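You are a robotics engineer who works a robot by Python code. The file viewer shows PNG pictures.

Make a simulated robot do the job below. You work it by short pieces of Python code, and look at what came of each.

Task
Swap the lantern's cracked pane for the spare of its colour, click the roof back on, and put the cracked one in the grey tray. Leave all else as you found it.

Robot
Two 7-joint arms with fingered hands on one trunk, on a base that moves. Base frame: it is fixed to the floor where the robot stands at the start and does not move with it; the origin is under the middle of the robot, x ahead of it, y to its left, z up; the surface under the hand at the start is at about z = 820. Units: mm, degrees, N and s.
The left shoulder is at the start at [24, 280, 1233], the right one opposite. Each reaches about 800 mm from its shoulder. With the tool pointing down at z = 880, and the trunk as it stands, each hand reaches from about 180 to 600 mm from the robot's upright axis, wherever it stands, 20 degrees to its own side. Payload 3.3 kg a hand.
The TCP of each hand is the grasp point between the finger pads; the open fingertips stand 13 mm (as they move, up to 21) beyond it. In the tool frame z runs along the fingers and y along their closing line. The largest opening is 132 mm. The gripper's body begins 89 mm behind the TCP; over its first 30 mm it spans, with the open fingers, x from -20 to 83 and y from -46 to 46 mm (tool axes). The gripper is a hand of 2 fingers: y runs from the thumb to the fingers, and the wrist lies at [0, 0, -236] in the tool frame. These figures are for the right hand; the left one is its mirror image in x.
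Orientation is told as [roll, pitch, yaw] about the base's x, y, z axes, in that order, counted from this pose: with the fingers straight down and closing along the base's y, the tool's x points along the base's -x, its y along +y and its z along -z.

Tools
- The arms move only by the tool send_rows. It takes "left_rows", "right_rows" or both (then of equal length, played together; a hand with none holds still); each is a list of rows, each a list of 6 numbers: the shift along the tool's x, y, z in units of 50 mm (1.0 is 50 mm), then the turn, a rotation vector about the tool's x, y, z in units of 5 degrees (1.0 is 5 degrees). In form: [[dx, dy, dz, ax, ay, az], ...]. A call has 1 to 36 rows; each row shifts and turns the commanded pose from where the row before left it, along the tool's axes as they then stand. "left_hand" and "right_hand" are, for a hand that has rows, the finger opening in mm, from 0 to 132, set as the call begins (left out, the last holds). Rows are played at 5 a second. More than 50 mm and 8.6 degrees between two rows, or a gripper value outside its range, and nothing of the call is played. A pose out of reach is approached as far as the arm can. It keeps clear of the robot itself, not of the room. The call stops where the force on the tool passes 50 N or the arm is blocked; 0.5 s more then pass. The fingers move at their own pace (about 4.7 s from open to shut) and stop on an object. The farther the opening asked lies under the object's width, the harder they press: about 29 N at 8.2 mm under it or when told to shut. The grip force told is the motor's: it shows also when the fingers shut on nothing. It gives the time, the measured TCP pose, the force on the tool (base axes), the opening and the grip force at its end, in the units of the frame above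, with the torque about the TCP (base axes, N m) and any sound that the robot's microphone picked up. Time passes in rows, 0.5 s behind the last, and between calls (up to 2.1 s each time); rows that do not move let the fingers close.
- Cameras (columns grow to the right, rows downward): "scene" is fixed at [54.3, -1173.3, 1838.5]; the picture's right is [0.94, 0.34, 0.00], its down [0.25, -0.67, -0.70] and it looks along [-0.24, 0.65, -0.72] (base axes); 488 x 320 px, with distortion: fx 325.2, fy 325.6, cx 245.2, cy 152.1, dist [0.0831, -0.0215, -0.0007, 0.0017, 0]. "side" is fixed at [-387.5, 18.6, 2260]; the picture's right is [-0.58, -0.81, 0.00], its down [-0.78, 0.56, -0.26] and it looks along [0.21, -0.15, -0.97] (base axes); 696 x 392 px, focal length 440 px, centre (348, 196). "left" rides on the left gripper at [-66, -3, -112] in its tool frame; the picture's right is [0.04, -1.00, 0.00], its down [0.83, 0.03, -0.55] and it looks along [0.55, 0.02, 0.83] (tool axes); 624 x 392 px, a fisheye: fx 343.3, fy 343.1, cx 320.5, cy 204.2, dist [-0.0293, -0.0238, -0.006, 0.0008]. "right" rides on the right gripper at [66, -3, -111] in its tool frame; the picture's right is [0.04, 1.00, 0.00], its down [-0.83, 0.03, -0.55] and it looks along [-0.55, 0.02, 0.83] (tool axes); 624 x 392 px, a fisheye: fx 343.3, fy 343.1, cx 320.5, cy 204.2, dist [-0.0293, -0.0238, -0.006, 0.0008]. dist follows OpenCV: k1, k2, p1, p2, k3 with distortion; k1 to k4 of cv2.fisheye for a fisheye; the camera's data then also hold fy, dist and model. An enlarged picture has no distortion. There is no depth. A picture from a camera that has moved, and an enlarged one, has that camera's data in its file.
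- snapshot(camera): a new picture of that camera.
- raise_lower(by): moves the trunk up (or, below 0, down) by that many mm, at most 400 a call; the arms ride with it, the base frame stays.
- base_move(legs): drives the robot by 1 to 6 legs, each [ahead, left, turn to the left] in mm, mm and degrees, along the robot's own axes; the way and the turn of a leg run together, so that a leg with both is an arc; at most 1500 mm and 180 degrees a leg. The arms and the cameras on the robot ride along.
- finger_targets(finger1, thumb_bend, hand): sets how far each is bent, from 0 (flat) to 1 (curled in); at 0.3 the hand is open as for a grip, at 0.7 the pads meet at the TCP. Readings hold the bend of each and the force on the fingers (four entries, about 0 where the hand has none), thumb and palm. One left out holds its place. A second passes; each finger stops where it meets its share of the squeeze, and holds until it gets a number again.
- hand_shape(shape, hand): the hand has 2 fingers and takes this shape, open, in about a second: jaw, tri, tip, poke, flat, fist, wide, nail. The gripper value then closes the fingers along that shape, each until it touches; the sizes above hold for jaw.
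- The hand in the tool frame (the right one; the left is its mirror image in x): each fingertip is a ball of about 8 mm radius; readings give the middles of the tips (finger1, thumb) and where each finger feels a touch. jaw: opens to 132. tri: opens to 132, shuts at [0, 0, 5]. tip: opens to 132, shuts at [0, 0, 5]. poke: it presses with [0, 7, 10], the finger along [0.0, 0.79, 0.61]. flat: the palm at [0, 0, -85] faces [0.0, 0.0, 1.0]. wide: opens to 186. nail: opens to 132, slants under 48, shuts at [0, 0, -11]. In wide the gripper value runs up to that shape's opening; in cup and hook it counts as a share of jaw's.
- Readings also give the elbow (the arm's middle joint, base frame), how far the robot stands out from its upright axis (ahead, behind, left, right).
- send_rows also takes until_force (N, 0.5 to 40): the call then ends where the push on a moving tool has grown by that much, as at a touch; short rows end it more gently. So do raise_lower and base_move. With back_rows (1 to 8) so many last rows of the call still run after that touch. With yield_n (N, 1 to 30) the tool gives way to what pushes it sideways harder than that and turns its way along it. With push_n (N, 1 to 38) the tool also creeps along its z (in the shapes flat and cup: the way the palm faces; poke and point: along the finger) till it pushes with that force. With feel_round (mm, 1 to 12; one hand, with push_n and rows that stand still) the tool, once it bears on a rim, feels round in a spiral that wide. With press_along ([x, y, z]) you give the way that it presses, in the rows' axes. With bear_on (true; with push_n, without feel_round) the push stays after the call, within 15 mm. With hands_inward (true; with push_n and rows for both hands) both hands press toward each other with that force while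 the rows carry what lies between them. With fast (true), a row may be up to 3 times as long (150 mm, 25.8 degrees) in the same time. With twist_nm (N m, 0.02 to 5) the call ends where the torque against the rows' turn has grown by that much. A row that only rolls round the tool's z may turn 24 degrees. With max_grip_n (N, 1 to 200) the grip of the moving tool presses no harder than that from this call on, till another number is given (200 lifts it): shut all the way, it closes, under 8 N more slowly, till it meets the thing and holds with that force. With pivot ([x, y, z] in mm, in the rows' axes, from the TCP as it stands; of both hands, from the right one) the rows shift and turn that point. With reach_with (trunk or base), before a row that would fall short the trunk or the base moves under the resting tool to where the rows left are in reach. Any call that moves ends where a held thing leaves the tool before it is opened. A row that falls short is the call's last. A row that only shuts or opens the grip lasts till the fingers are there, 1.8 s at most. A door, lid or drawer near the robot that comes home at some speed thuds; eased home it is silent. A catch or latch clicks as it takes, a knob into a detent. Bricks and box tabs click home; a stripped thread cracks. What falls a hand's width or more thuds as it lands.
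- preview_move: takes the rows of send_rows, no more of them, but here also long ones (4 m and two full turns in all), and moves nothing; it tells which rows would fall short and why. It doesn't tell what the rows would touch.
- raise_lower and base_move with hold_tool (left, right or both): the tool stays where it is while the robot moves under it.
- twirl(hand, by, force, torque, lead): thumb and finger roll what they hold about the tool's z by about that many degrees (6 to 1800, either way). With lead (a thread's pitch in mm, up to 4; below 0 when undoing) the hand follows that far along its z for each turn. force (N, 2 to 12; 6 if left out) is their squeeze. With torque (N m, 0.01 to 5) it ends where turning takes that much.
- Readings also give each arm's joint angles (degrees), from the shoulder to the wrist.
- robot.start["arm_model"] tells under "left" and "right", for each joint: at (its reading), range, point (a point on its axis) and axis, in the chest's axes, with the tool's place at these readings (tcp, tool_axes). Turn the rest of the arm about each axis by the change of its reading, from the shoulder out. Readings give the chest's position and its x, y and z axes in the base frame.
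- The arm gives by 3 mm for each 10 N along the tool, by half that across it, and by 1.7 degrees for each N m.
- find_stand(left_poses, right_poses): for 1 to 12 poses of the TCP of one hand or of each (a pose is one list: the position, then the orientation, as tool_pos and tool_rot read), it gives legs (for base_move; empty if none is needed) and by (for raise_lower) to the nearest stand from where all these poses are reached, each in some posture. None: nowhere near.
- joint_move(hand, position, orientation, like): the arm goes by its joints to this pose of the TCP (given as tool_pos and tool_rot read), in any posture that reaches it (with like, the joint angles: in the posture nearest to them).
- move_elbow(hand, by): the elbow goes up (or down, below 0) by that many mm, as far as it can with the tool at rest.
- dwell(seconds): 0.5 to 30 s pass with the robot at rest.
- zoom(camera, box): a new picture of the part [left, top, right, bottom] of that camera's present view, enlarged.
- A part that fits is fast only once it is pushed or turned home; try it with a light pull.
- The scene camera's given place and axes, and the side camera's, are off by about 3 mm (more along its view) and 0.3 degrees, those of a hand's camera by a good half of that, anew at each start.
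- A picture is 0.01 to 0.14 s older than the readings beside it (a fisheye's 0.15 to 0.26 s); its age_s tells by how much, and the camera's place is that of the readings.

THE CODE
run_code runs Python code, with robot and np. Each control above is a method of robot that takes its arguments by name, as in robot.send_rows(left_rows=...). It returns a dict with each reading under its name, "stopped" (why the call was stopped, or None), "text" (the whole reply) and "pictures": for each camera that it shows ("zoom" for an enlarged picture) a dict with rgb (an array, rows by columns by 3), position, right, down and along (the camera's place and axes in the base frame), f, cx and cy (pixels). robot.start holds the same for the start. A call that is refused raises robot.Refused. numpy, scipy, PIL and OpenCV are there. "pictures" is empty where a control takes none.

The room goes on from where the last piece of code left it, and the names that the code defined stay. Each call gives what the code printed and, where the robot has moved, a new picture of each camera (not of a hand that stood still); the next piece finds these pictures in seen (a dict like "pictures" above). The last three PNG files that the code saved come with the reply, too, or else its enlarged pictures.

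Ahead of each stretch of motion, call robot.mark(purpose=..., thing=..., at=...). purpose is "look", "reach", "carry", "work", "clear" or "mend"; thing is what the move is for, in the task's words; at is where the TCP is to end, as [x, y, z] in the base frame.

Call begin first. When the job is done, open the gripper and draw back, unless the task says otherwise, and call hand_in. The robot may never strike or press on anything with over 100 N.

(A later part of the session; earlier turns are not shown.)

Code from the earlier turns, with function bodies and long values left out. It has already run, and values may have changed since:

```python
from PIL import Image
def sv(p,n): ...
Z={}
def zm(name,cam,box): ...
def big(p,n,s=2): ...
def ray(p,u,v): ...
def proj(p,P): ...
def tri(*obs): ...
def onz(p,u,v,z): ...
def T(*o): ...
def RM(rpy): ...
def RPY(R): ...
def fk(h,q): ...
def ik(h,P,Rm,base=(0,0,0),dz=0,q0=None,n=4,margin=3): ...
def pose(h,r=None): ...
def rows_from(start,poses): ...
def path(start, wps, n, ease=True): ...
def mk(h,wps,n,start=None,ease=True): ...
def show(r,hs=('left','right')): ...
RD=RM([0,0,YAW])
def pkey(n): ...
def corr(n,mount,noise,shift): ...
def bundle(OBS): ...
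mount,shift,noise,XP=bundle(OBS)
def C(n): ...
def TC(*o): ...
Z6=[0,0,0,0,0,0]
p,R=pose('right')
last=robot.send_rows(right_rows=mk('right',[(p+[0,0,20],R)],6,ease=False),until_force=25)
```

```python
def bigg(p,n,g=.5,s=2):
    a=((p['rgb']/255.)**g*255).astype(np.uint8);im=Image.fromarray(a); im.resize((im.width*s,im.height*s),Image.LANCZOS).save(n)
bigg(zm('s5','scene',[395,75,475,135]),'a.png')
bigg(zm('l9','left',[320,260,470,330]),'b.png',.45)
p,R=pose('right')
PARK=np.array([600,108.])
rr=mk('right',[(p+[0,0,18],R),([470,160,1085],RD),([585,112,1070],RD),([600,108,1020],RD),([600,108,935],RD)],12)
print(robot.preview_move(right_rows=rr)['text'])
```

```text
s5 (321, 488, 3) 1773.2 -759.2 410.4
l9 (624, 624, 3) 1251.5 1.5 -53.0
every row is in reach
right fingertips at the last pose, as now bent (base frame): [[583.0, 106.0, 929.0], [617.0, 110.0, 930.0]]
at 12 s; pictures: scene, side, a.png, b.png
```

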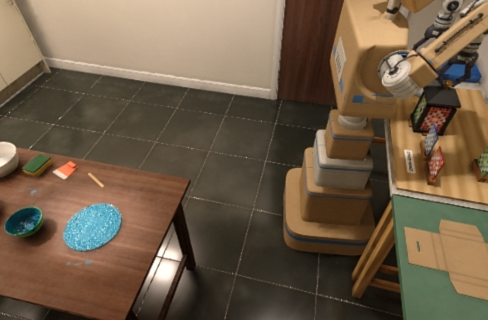

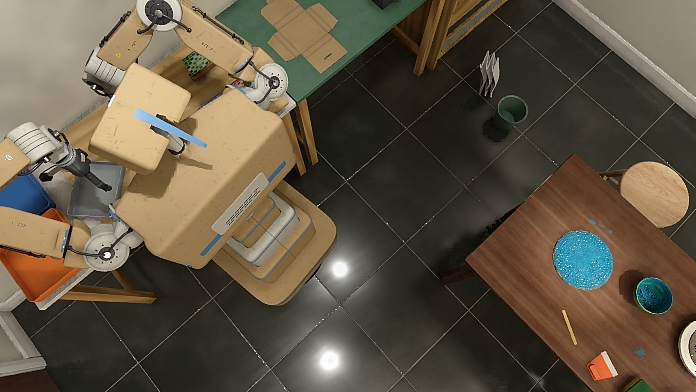

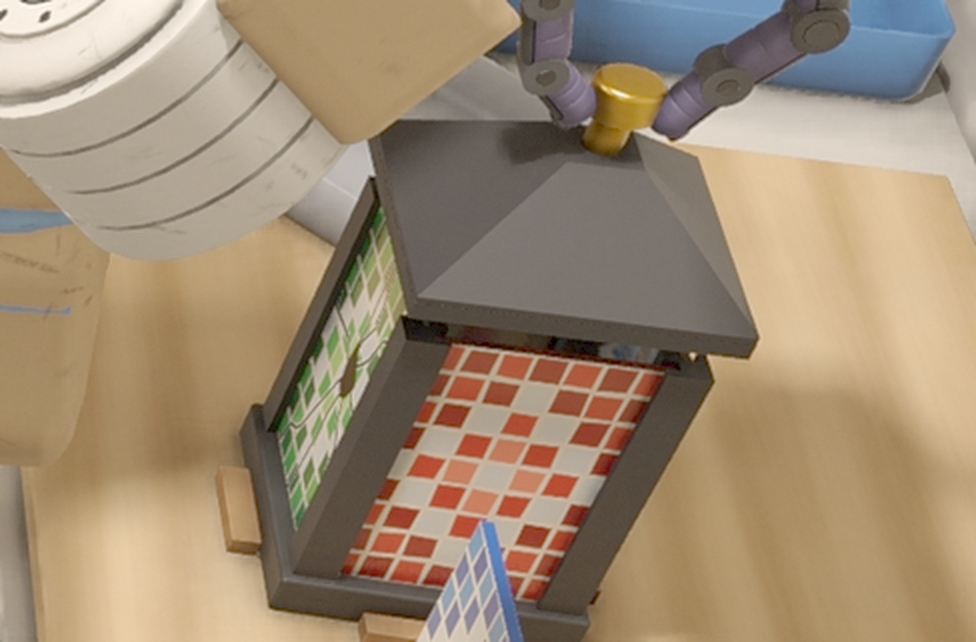

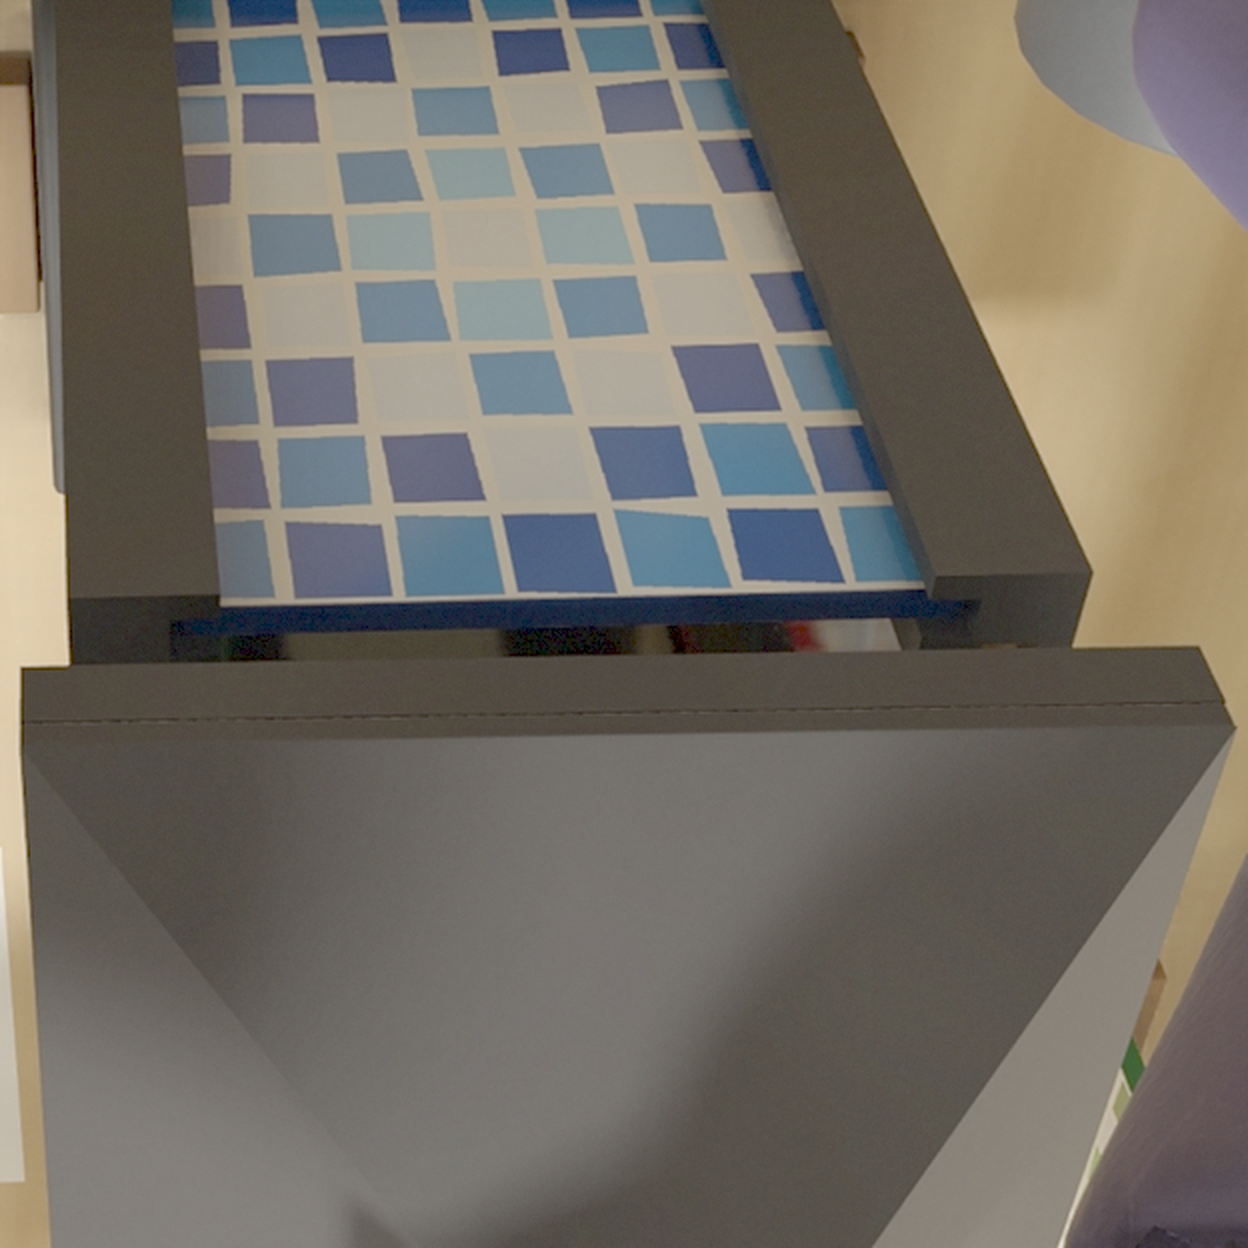

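```python
robot.mark(purpose='carry',thing="lantern's roof",at=[600,108,912])
rr=mk('right',[(p+[0,0,22],R),([470,160,1090],RD),([585,112,1072],RD),([600,108,1020],RD),([600,108,940],RD)],14)
last=robot.send_rows(right_rows=rr);show(last,['right'])
if not last['stopped']:
    last=robot.send_rows(right_rows=mk('right',[([600,108,900],RD)],10,ease=False),until_force=3);show(last,['right'])
bigg(zm('s6','scene',[400,85,488,165]),'a.png',.7)
bigg(zm('l10','left',[315,255,475,375]),'b.png',.55)
```

```text
t 15.6 stopped None
right tool_pos=[600.6, 108.9, 938.5] tool_rot=[-0.1, -0.1, 96.5] contact_force=[-0.5, -0.4, -1.3] wrist_torque=[-0.01, 0.01, 0.02] gripper_width=21.0 finger_force=28.8 fingertips=[[0.1, 17.6, 4.7], [0.0, -17.0, 4.4]] joint angles=[109.9, -0.1, -128.9, 69.5, -58.7, 30.5, -9.6]
   right_touch : [[-0.2, 13.8, 4.6], [-0.7, -12.3, 4.2]]
   right joints allow a turn about the tool's z of : [200.0, -170.0]
t 18.3 stopped stopped in row 10 (right hand): the force on the tool changed by as much as was asked; the commanded pose now lies on the row's line, as far along as the tool got
right tool_pos=[599.4, 109.1, 904.6] tool_rot=[-0.1, -0.1, 96.5] contact_force=[-0.5, -0.4, -1.5] wrist_torque=[0.0, 0.04, -0.01] gripper_width=21.1 finger_force=29.4 fingertips=[[-0.5, 16.7, 3.8], [0.0, -17.0, 4.4]] joint angles=[104.6, 0.5, -127.0, 67.9, -59.6, 25.7, -11.4]
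   right_touch : [[-1.0, 13.4, 5.3], [-1.1, -11.5, 4.1]]
   right joints allow a turn about the tool's z of : [200.0, -170.0]
   stopped in row 10 (right hand) : the force on the tool changed by as much as was asked; the commanded pose now lies on the row's line, as far along as the tool got
s6 (321, 488, 3) 1335.5 -546.0 268.9
l10 (624, 624, 3) 1104.1 19.6 -104.8
at 18 s; pictures: scene, right, side, a.png, b.png
```

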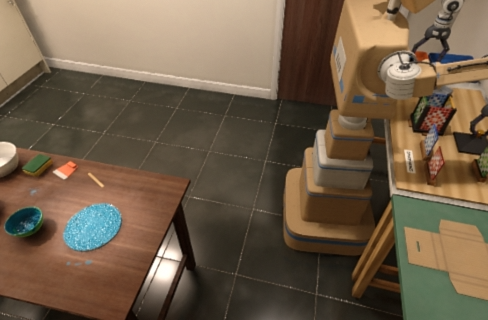

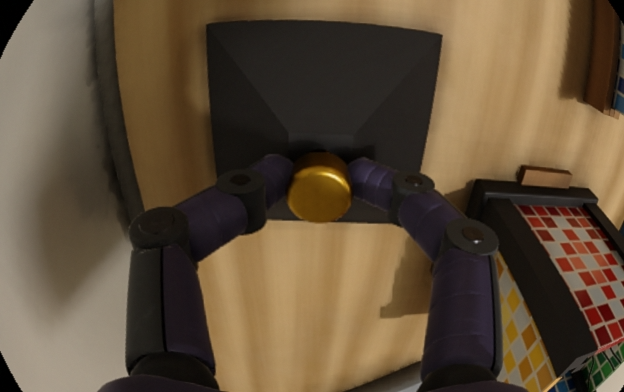

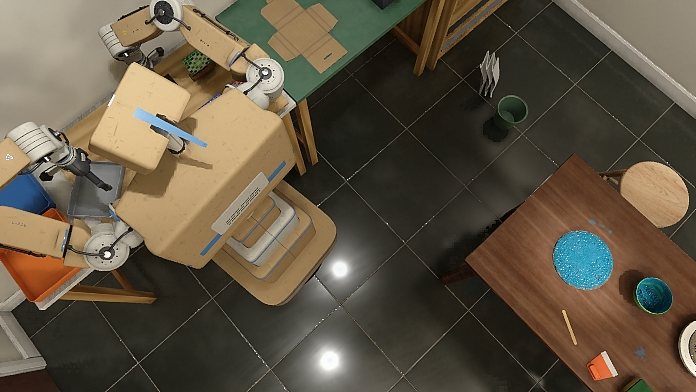

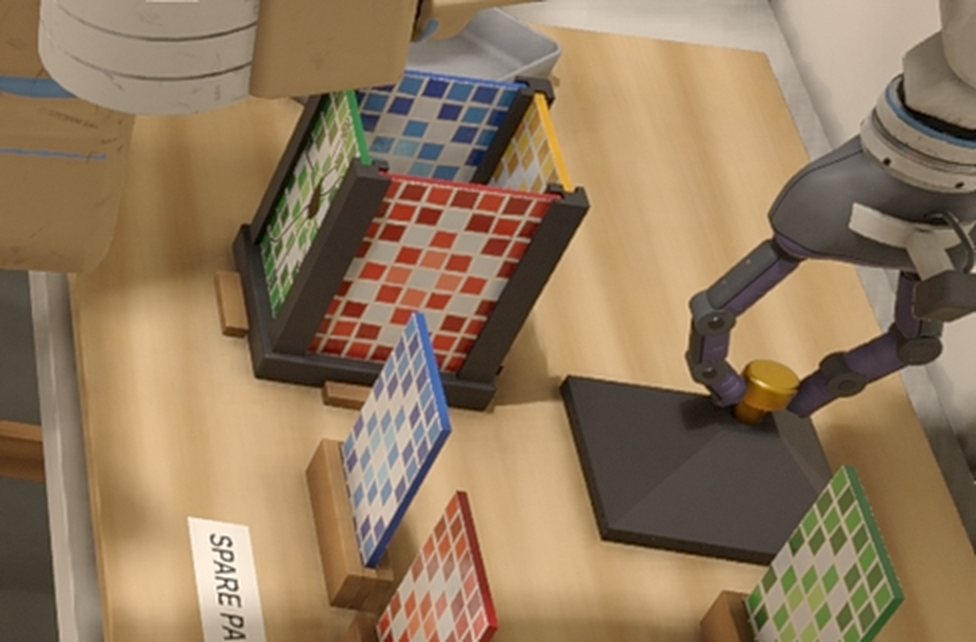

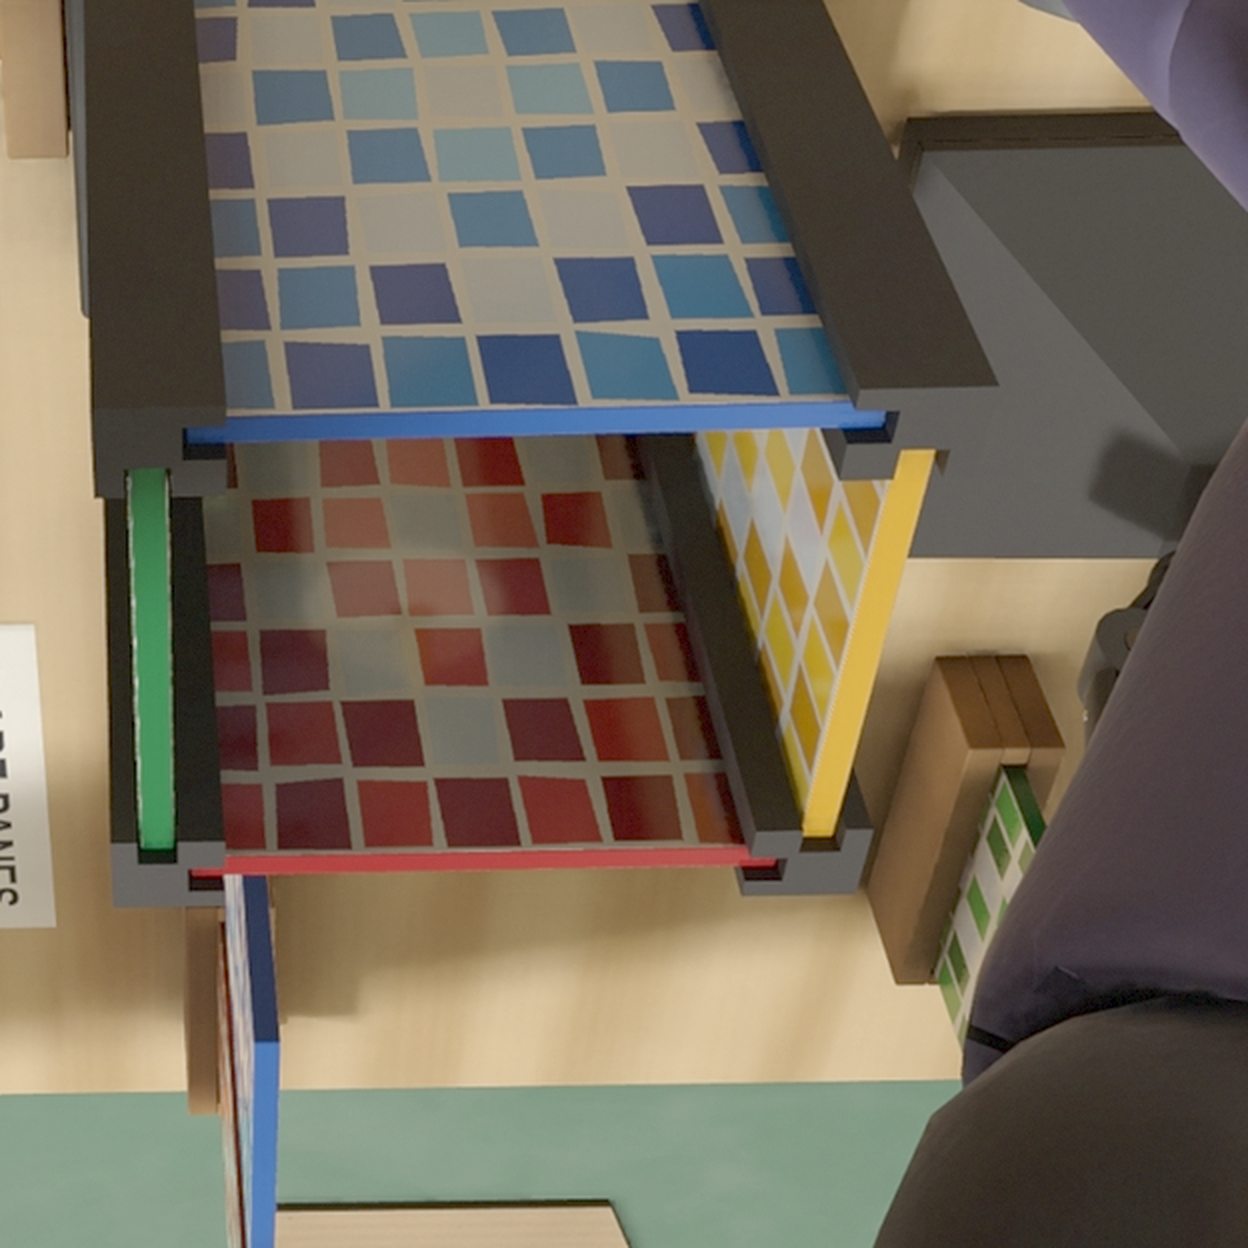

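```python
roof_park=pose('right')
LC=np.array([429.9,177.3]);a=np.radians(6.65);U=np.array([np.cos(a),np.sin(a),0]);V=np.array([-np.sin(a),np.cos(a),0])
def uv(P): d=np.array(P,float)-[LC[0],LC[1],0];return np.array([d@U,d@V,P[2]]).round(1)
def xy(u,v,z): return np.array([LC[0],LC[1],z])+u*U+v*V
def on(n,u,v,z): return onz(C(n),u/2,v/2,z)
for z in (968,970,972,974):
    print(z,[uv(on('l10',u,v,z))[:2] for u,v in [(93,409),(998,386),(858,891),(116,906)]])
print('slot -y',[uv(on('l10',u,v,972))[:2] for u,v in [(138,843),(176,843),(139,862),(177,862)]])
print('pane',[uv(on('l10',u,v,969))[:2] for u,v in [(126,470),(171,470),(139,849),(175,849)]])
print('post FR top',uv(TC(('l10',858,891),('s6',589,205))[0]),'red top',uv(TC(('l10',778,862),('s6',560,197))[0]))
print('spare',[uv(XP[k]) for k in ['spNR','spFR','spNL','spFL']])
SP=np.mean([XP[k] for k in ['spNR','spFR','spNL','spFL']],0);print(SP)
bigg(zm('r13','right',[195,0,455,235]),'a.png',.7)
bigg(zm('r14','right',[470,160,624,392]),'b.png',.6)
bigg(zm('s7','scene',[405,85,465,125]),'c.png',.6)
```

```text
968 [array([-55.1,  52.4]), array([58.8, 52.7]), array([ 59.8, -60.9]), array([-54.7, -61.6])]
970 [array([-55. ,  54.7]), array([57.7, 55.1]), array([ 58.6, -57.5]), array([-54.6, -58.1])]
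972 [array([-55.1,  57.1]), array([56.5, 57.4]), array([ 57.4, -54. ]), array([-54.6, -54.5])]
974 [array([-55. ,  59.4]), array([55.4, 59.7]), array([ 56.3, -50.5]), array([-54.6, -51.1])]
slot -y [array([-50.9, -37.9]), array([-45.3, -38. ]), array([-50.9, -42.8]), array([-45.2, -43.1])]
pane [array([-51.1,  41.8]), array([-45.3,  41.6]), array([-50.8, -44.4]), array([-45.4, -44.6])]
post FR top [ 57.  -52.7 972.7] red top [ 44.6 -47.1 971.3]
spare [array([ 150.1, -294.4,  952.3]), array([ 153.7, -294.1,  953.5]), array([ 149.6, -206.1,  952.7]), array([ 153.8, -206. ,  953.3])]
[609.64827573 -53.60465634 952.93394664]
r13 (624, 624, 3) 660.4 299.3 526.8
r14 (624, 624, 3) 266.6 52.2 52.2
s7 (321, 488, 3) 2654.2 -1259.7 533.9
at 18 s; pictures: a.png, b.png, c.png
```

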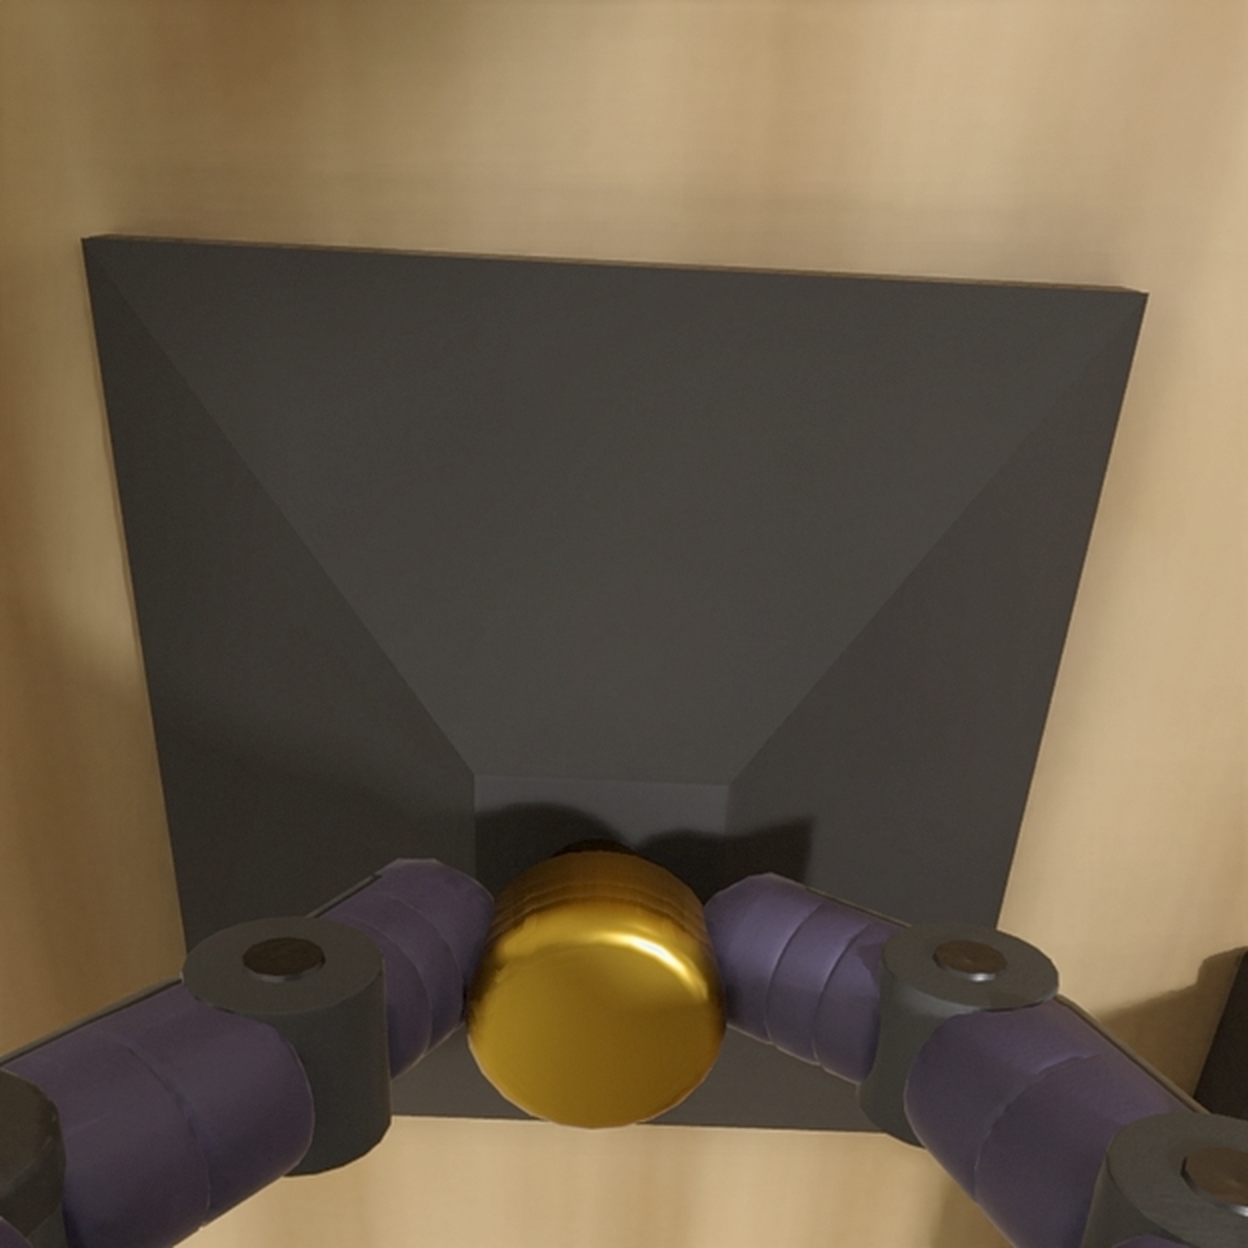

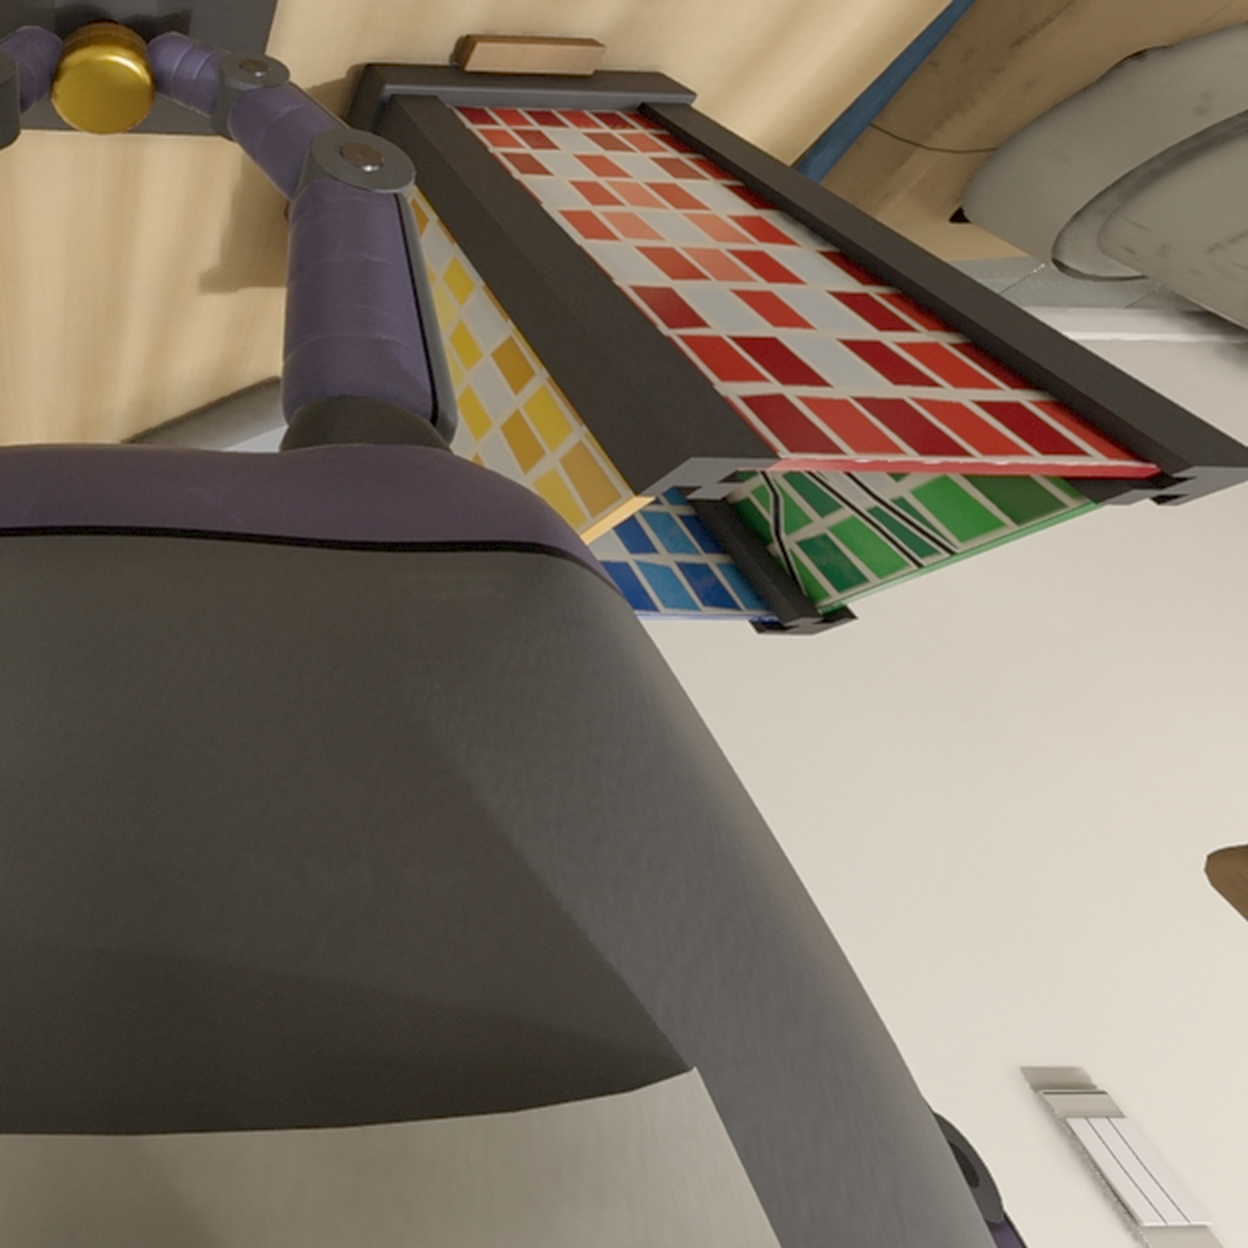

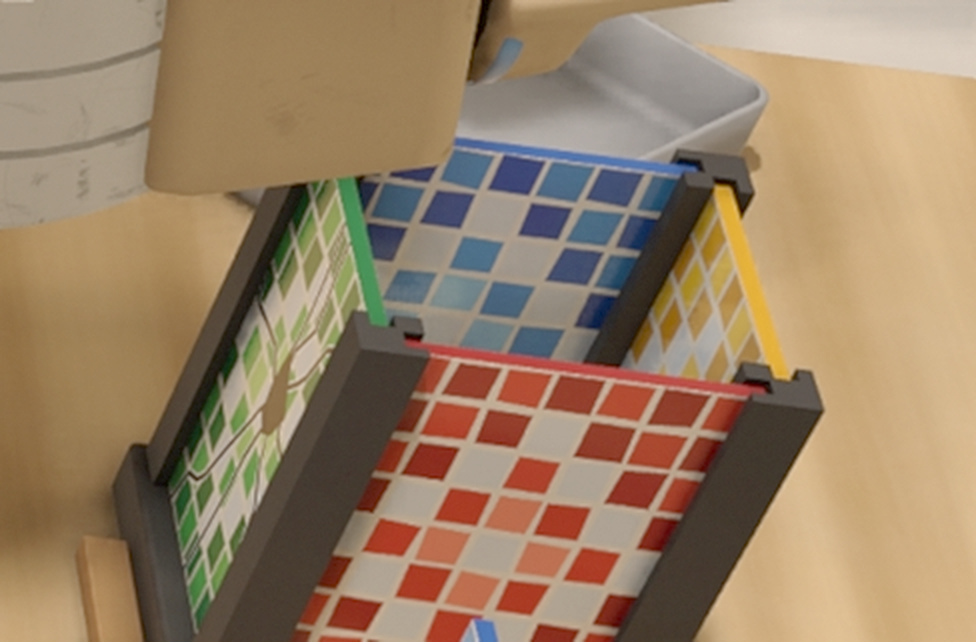

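```python
p,R=pose('right')
rr=[Z6]*2+mk('right',[(p+[0,0,35],RD),([603,60,980],RD),([607.5,-54,982],RD)],11)
ll=mk('left',[([372,240,1030],RD),([381,171.6,998],RD)],13)
pv=robot.preview_move(right_rows=rr,left_rows=ll)['text'];print(pv)
if 'short' not in pv:
    robot.mark(purpose='reach',thing="cracked pane",at=[381,171.6,959])
    last=robot.send_rows(right_rows=rr,left_rows=ll,right_hand=38,left_hand=30);show(last)
    bigg(zm('r15','right',[230,20,410,230]),'a.png',.7)
    bigg(zm('l11','left',[230,20,430,230]),'b.png',.6)
```

```text
every row is in reach
left fingertips at the last pose, as now bent (base frame): [[327.0, 166.0, 994.0], [433.0, 178.0, 996.0]]
right fingertips at the last pose, as now bent (base frame): [[591.0, -58.0, 978.0], [625.0, -54.0, 978.0]]
t 22.0 stopped None
left tool_pos=[380.5, 172.9, 999.5] tool_rot=[-0.1, 0.1, 96.7] contact_force=[0.7, 0.1, 0.0] wrist_torque=[0.01, 0.0, -0.01] gripper_width=28.7 finger_force=0.1 fingertips=[[-0.2, 22.5, 5.3], [0.4, -23.2, 5.4]] joint angles=[122.2, -12.6, -103.3, 102.1, -63.3, 25.1, 18.7]
right tool_pos=[606.9, -56.3, 983.1] tool_rot=[-0.1, -0.2, 96.5] contact_force=[0.2, -0.2, 0.2] wrist_torque=[0.03, 0.01, -0.02] gripper_width=39.1 finger_force=0.1 fingertips=[[-1.2, 26.4, 4.7], [0.1, -27.2, 3.8]] joint angles=[119.4, 30.3, -125.8, 92.7, -68.0, 23.1, -22.1]
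   left joints allow a turn about the tool's z of : [20.0, -160.0]
   right joints allow a turn about the tool's z of : [200.0, -150.0]
r15 (624, 624, 3) 891.3 313.4 554.9
l11 (624, 624, 3) 877.3 281.1 555.2
at 22 s; pictures: scene, right, left, side, a.png, b.png
```

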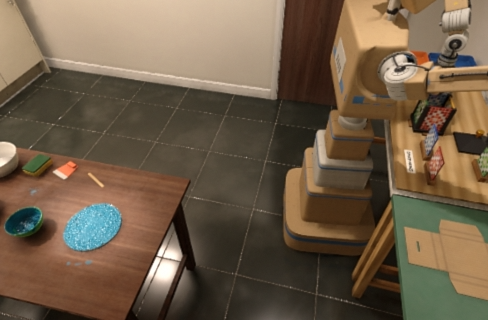

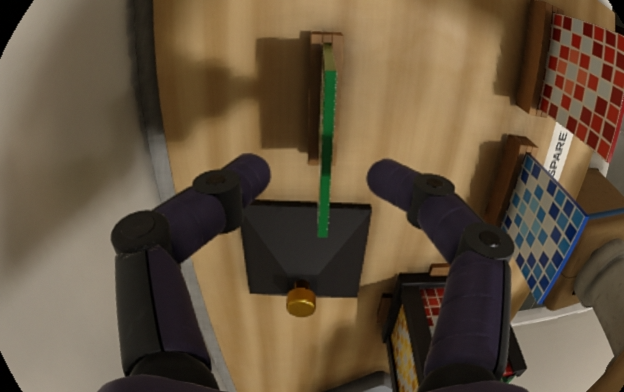

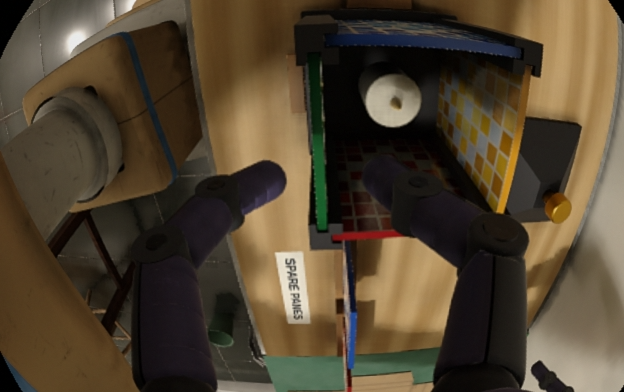

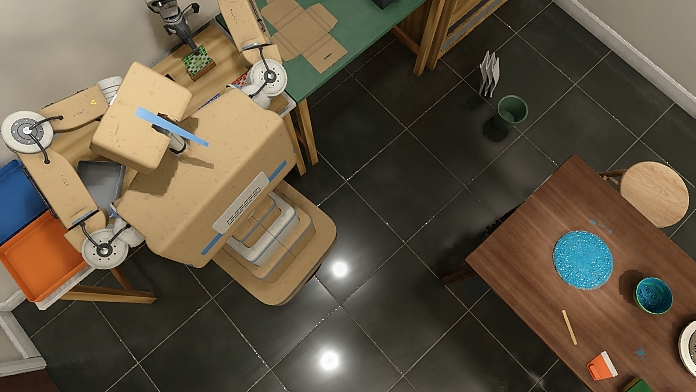

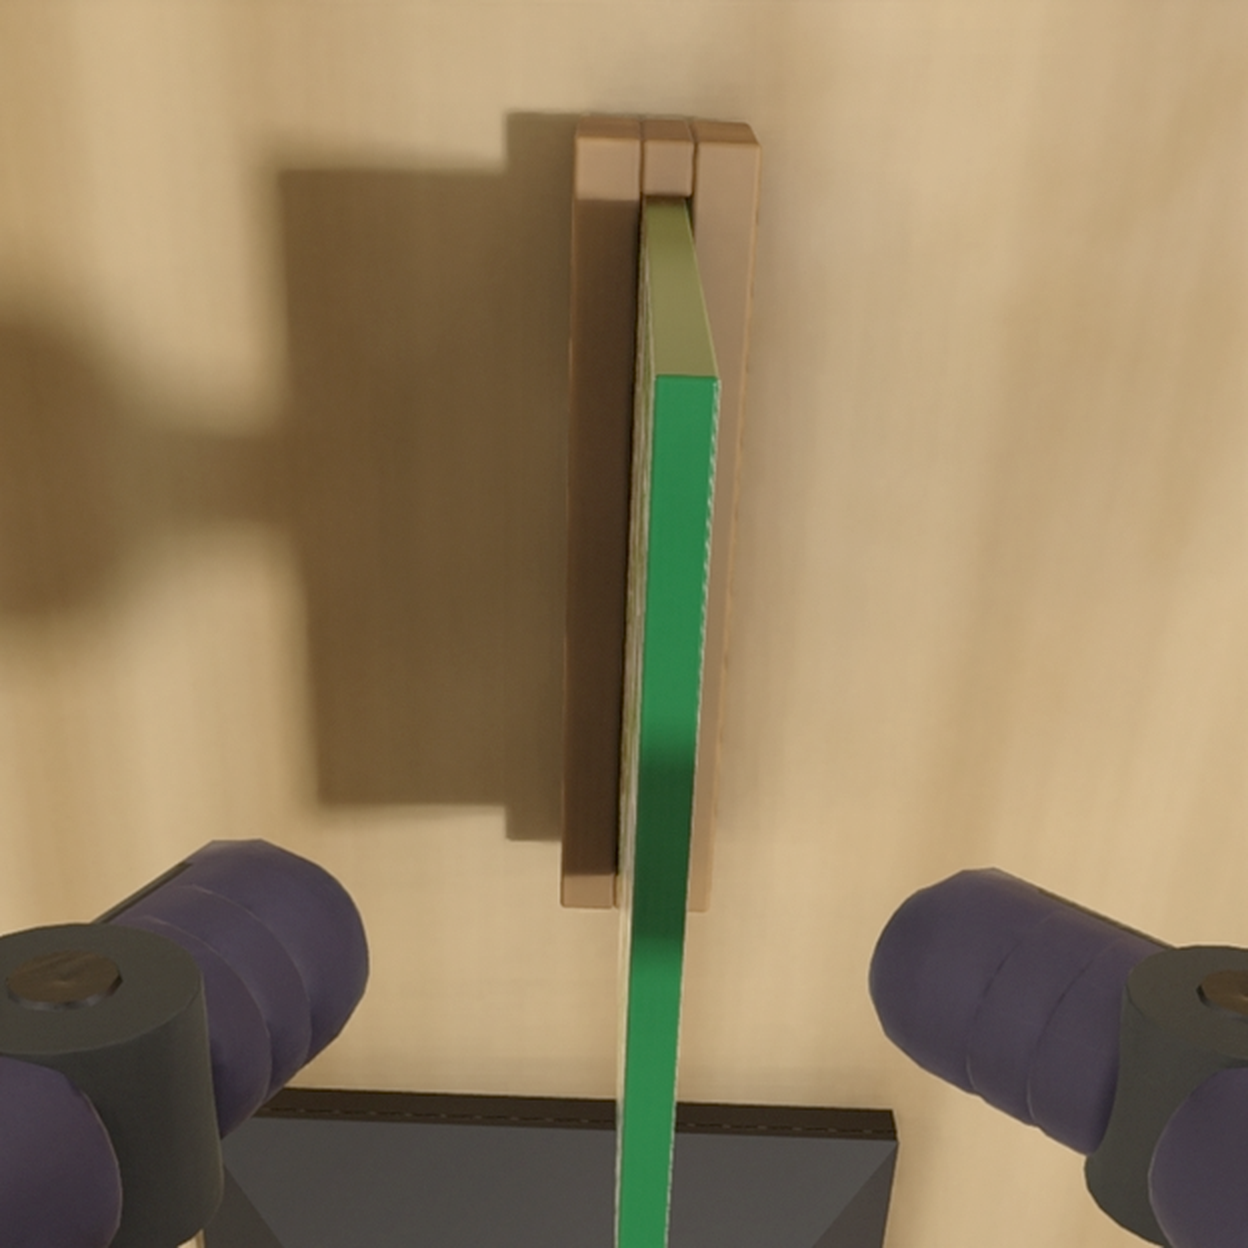

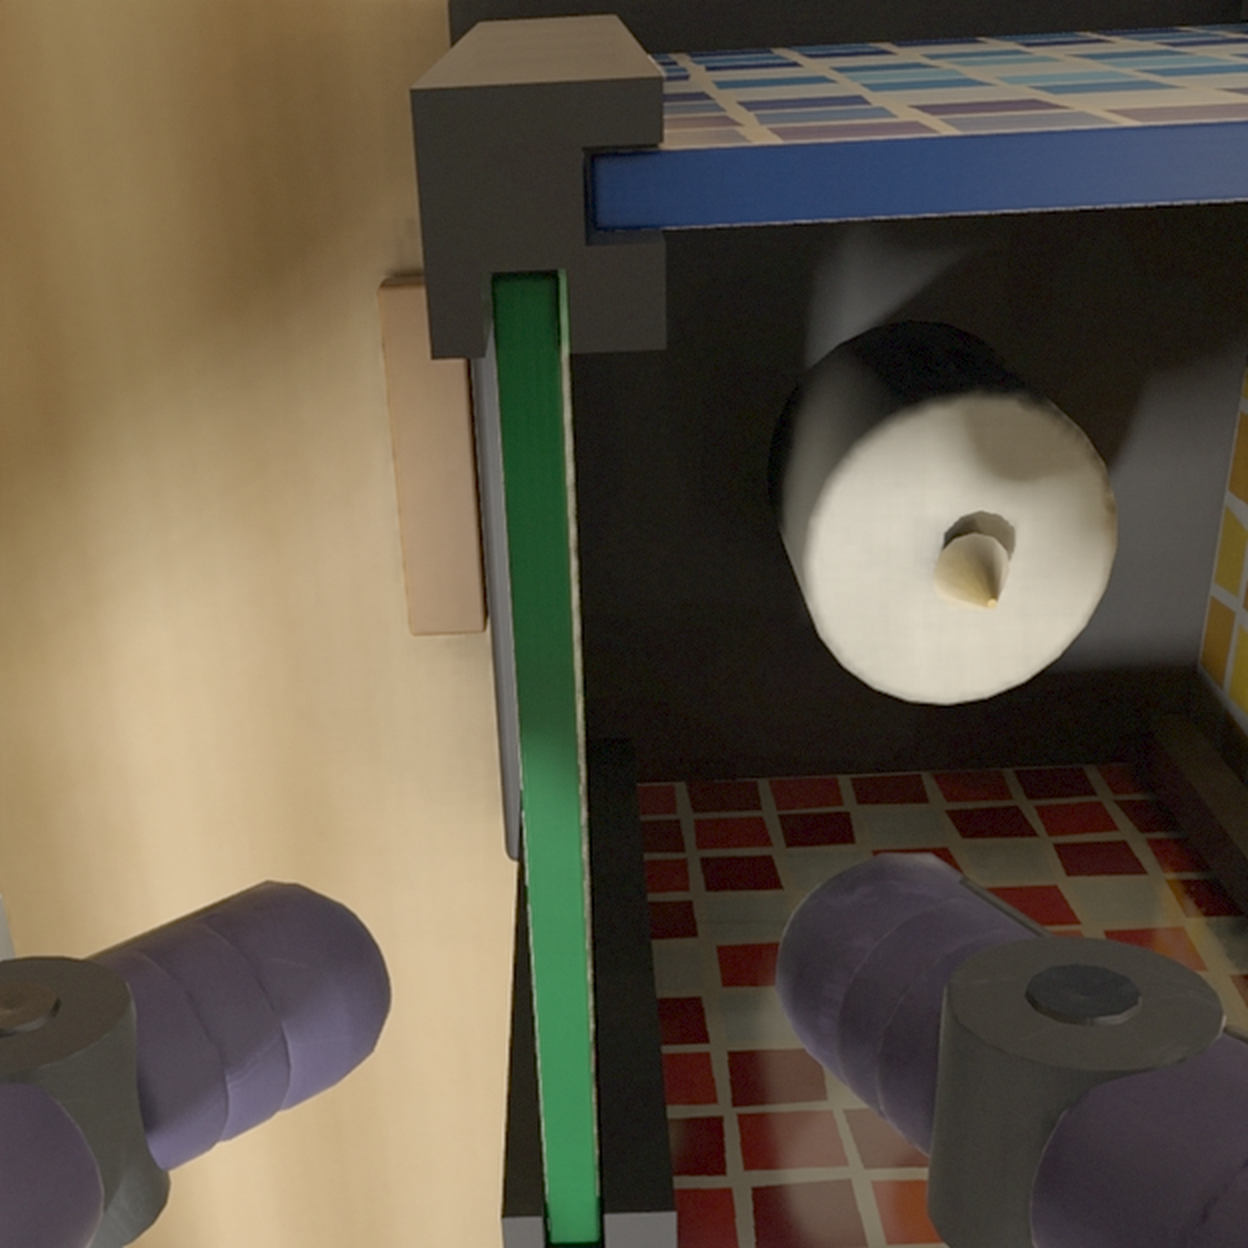

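```python
for h,n in (('right','r15'),('left','l11')):
    p,R=pose(h)
    for t in last[h+'_fingertips']: print(h,t,(proj(Z[n],p+R@t)*2).round(0),(proj(C(n),p+R@t)*2).round(0))
bigg(zm('r16','right',[280,25,380,250]),'a.png',.7)
bigg(zm('l12','left',[280,10,370,255]),'b.png',.6)
bigg(zm('d4','side',[160,10,240,90]),'c.png',.8)
PS={'r16':pose('right'),'l12':pose('left'),'r15':pose('right'),'l11':pose('left')}
```

```text
right [-1.2, 26.4, 4.7] [ 991. 1030.] [1021. 1029.]
right [0.1, -27.2, 3.8] [275. 996.] [317. 995.]
left [-0.2, 22.5, 5.3] [281. 974.] [250. 982.]
left [0.4, -23.2, 5.4] [884. 957.] [861. 966.]
r16 (624, 624, 3) 859.0 284.4 507.2
l12 (624, 624, 3) 777.7 299.9 506.8
d4 (392, 696, 3) 2154.7 1073.2 911.4
at 22 s; pictures: a.png, b.png, c.png
```

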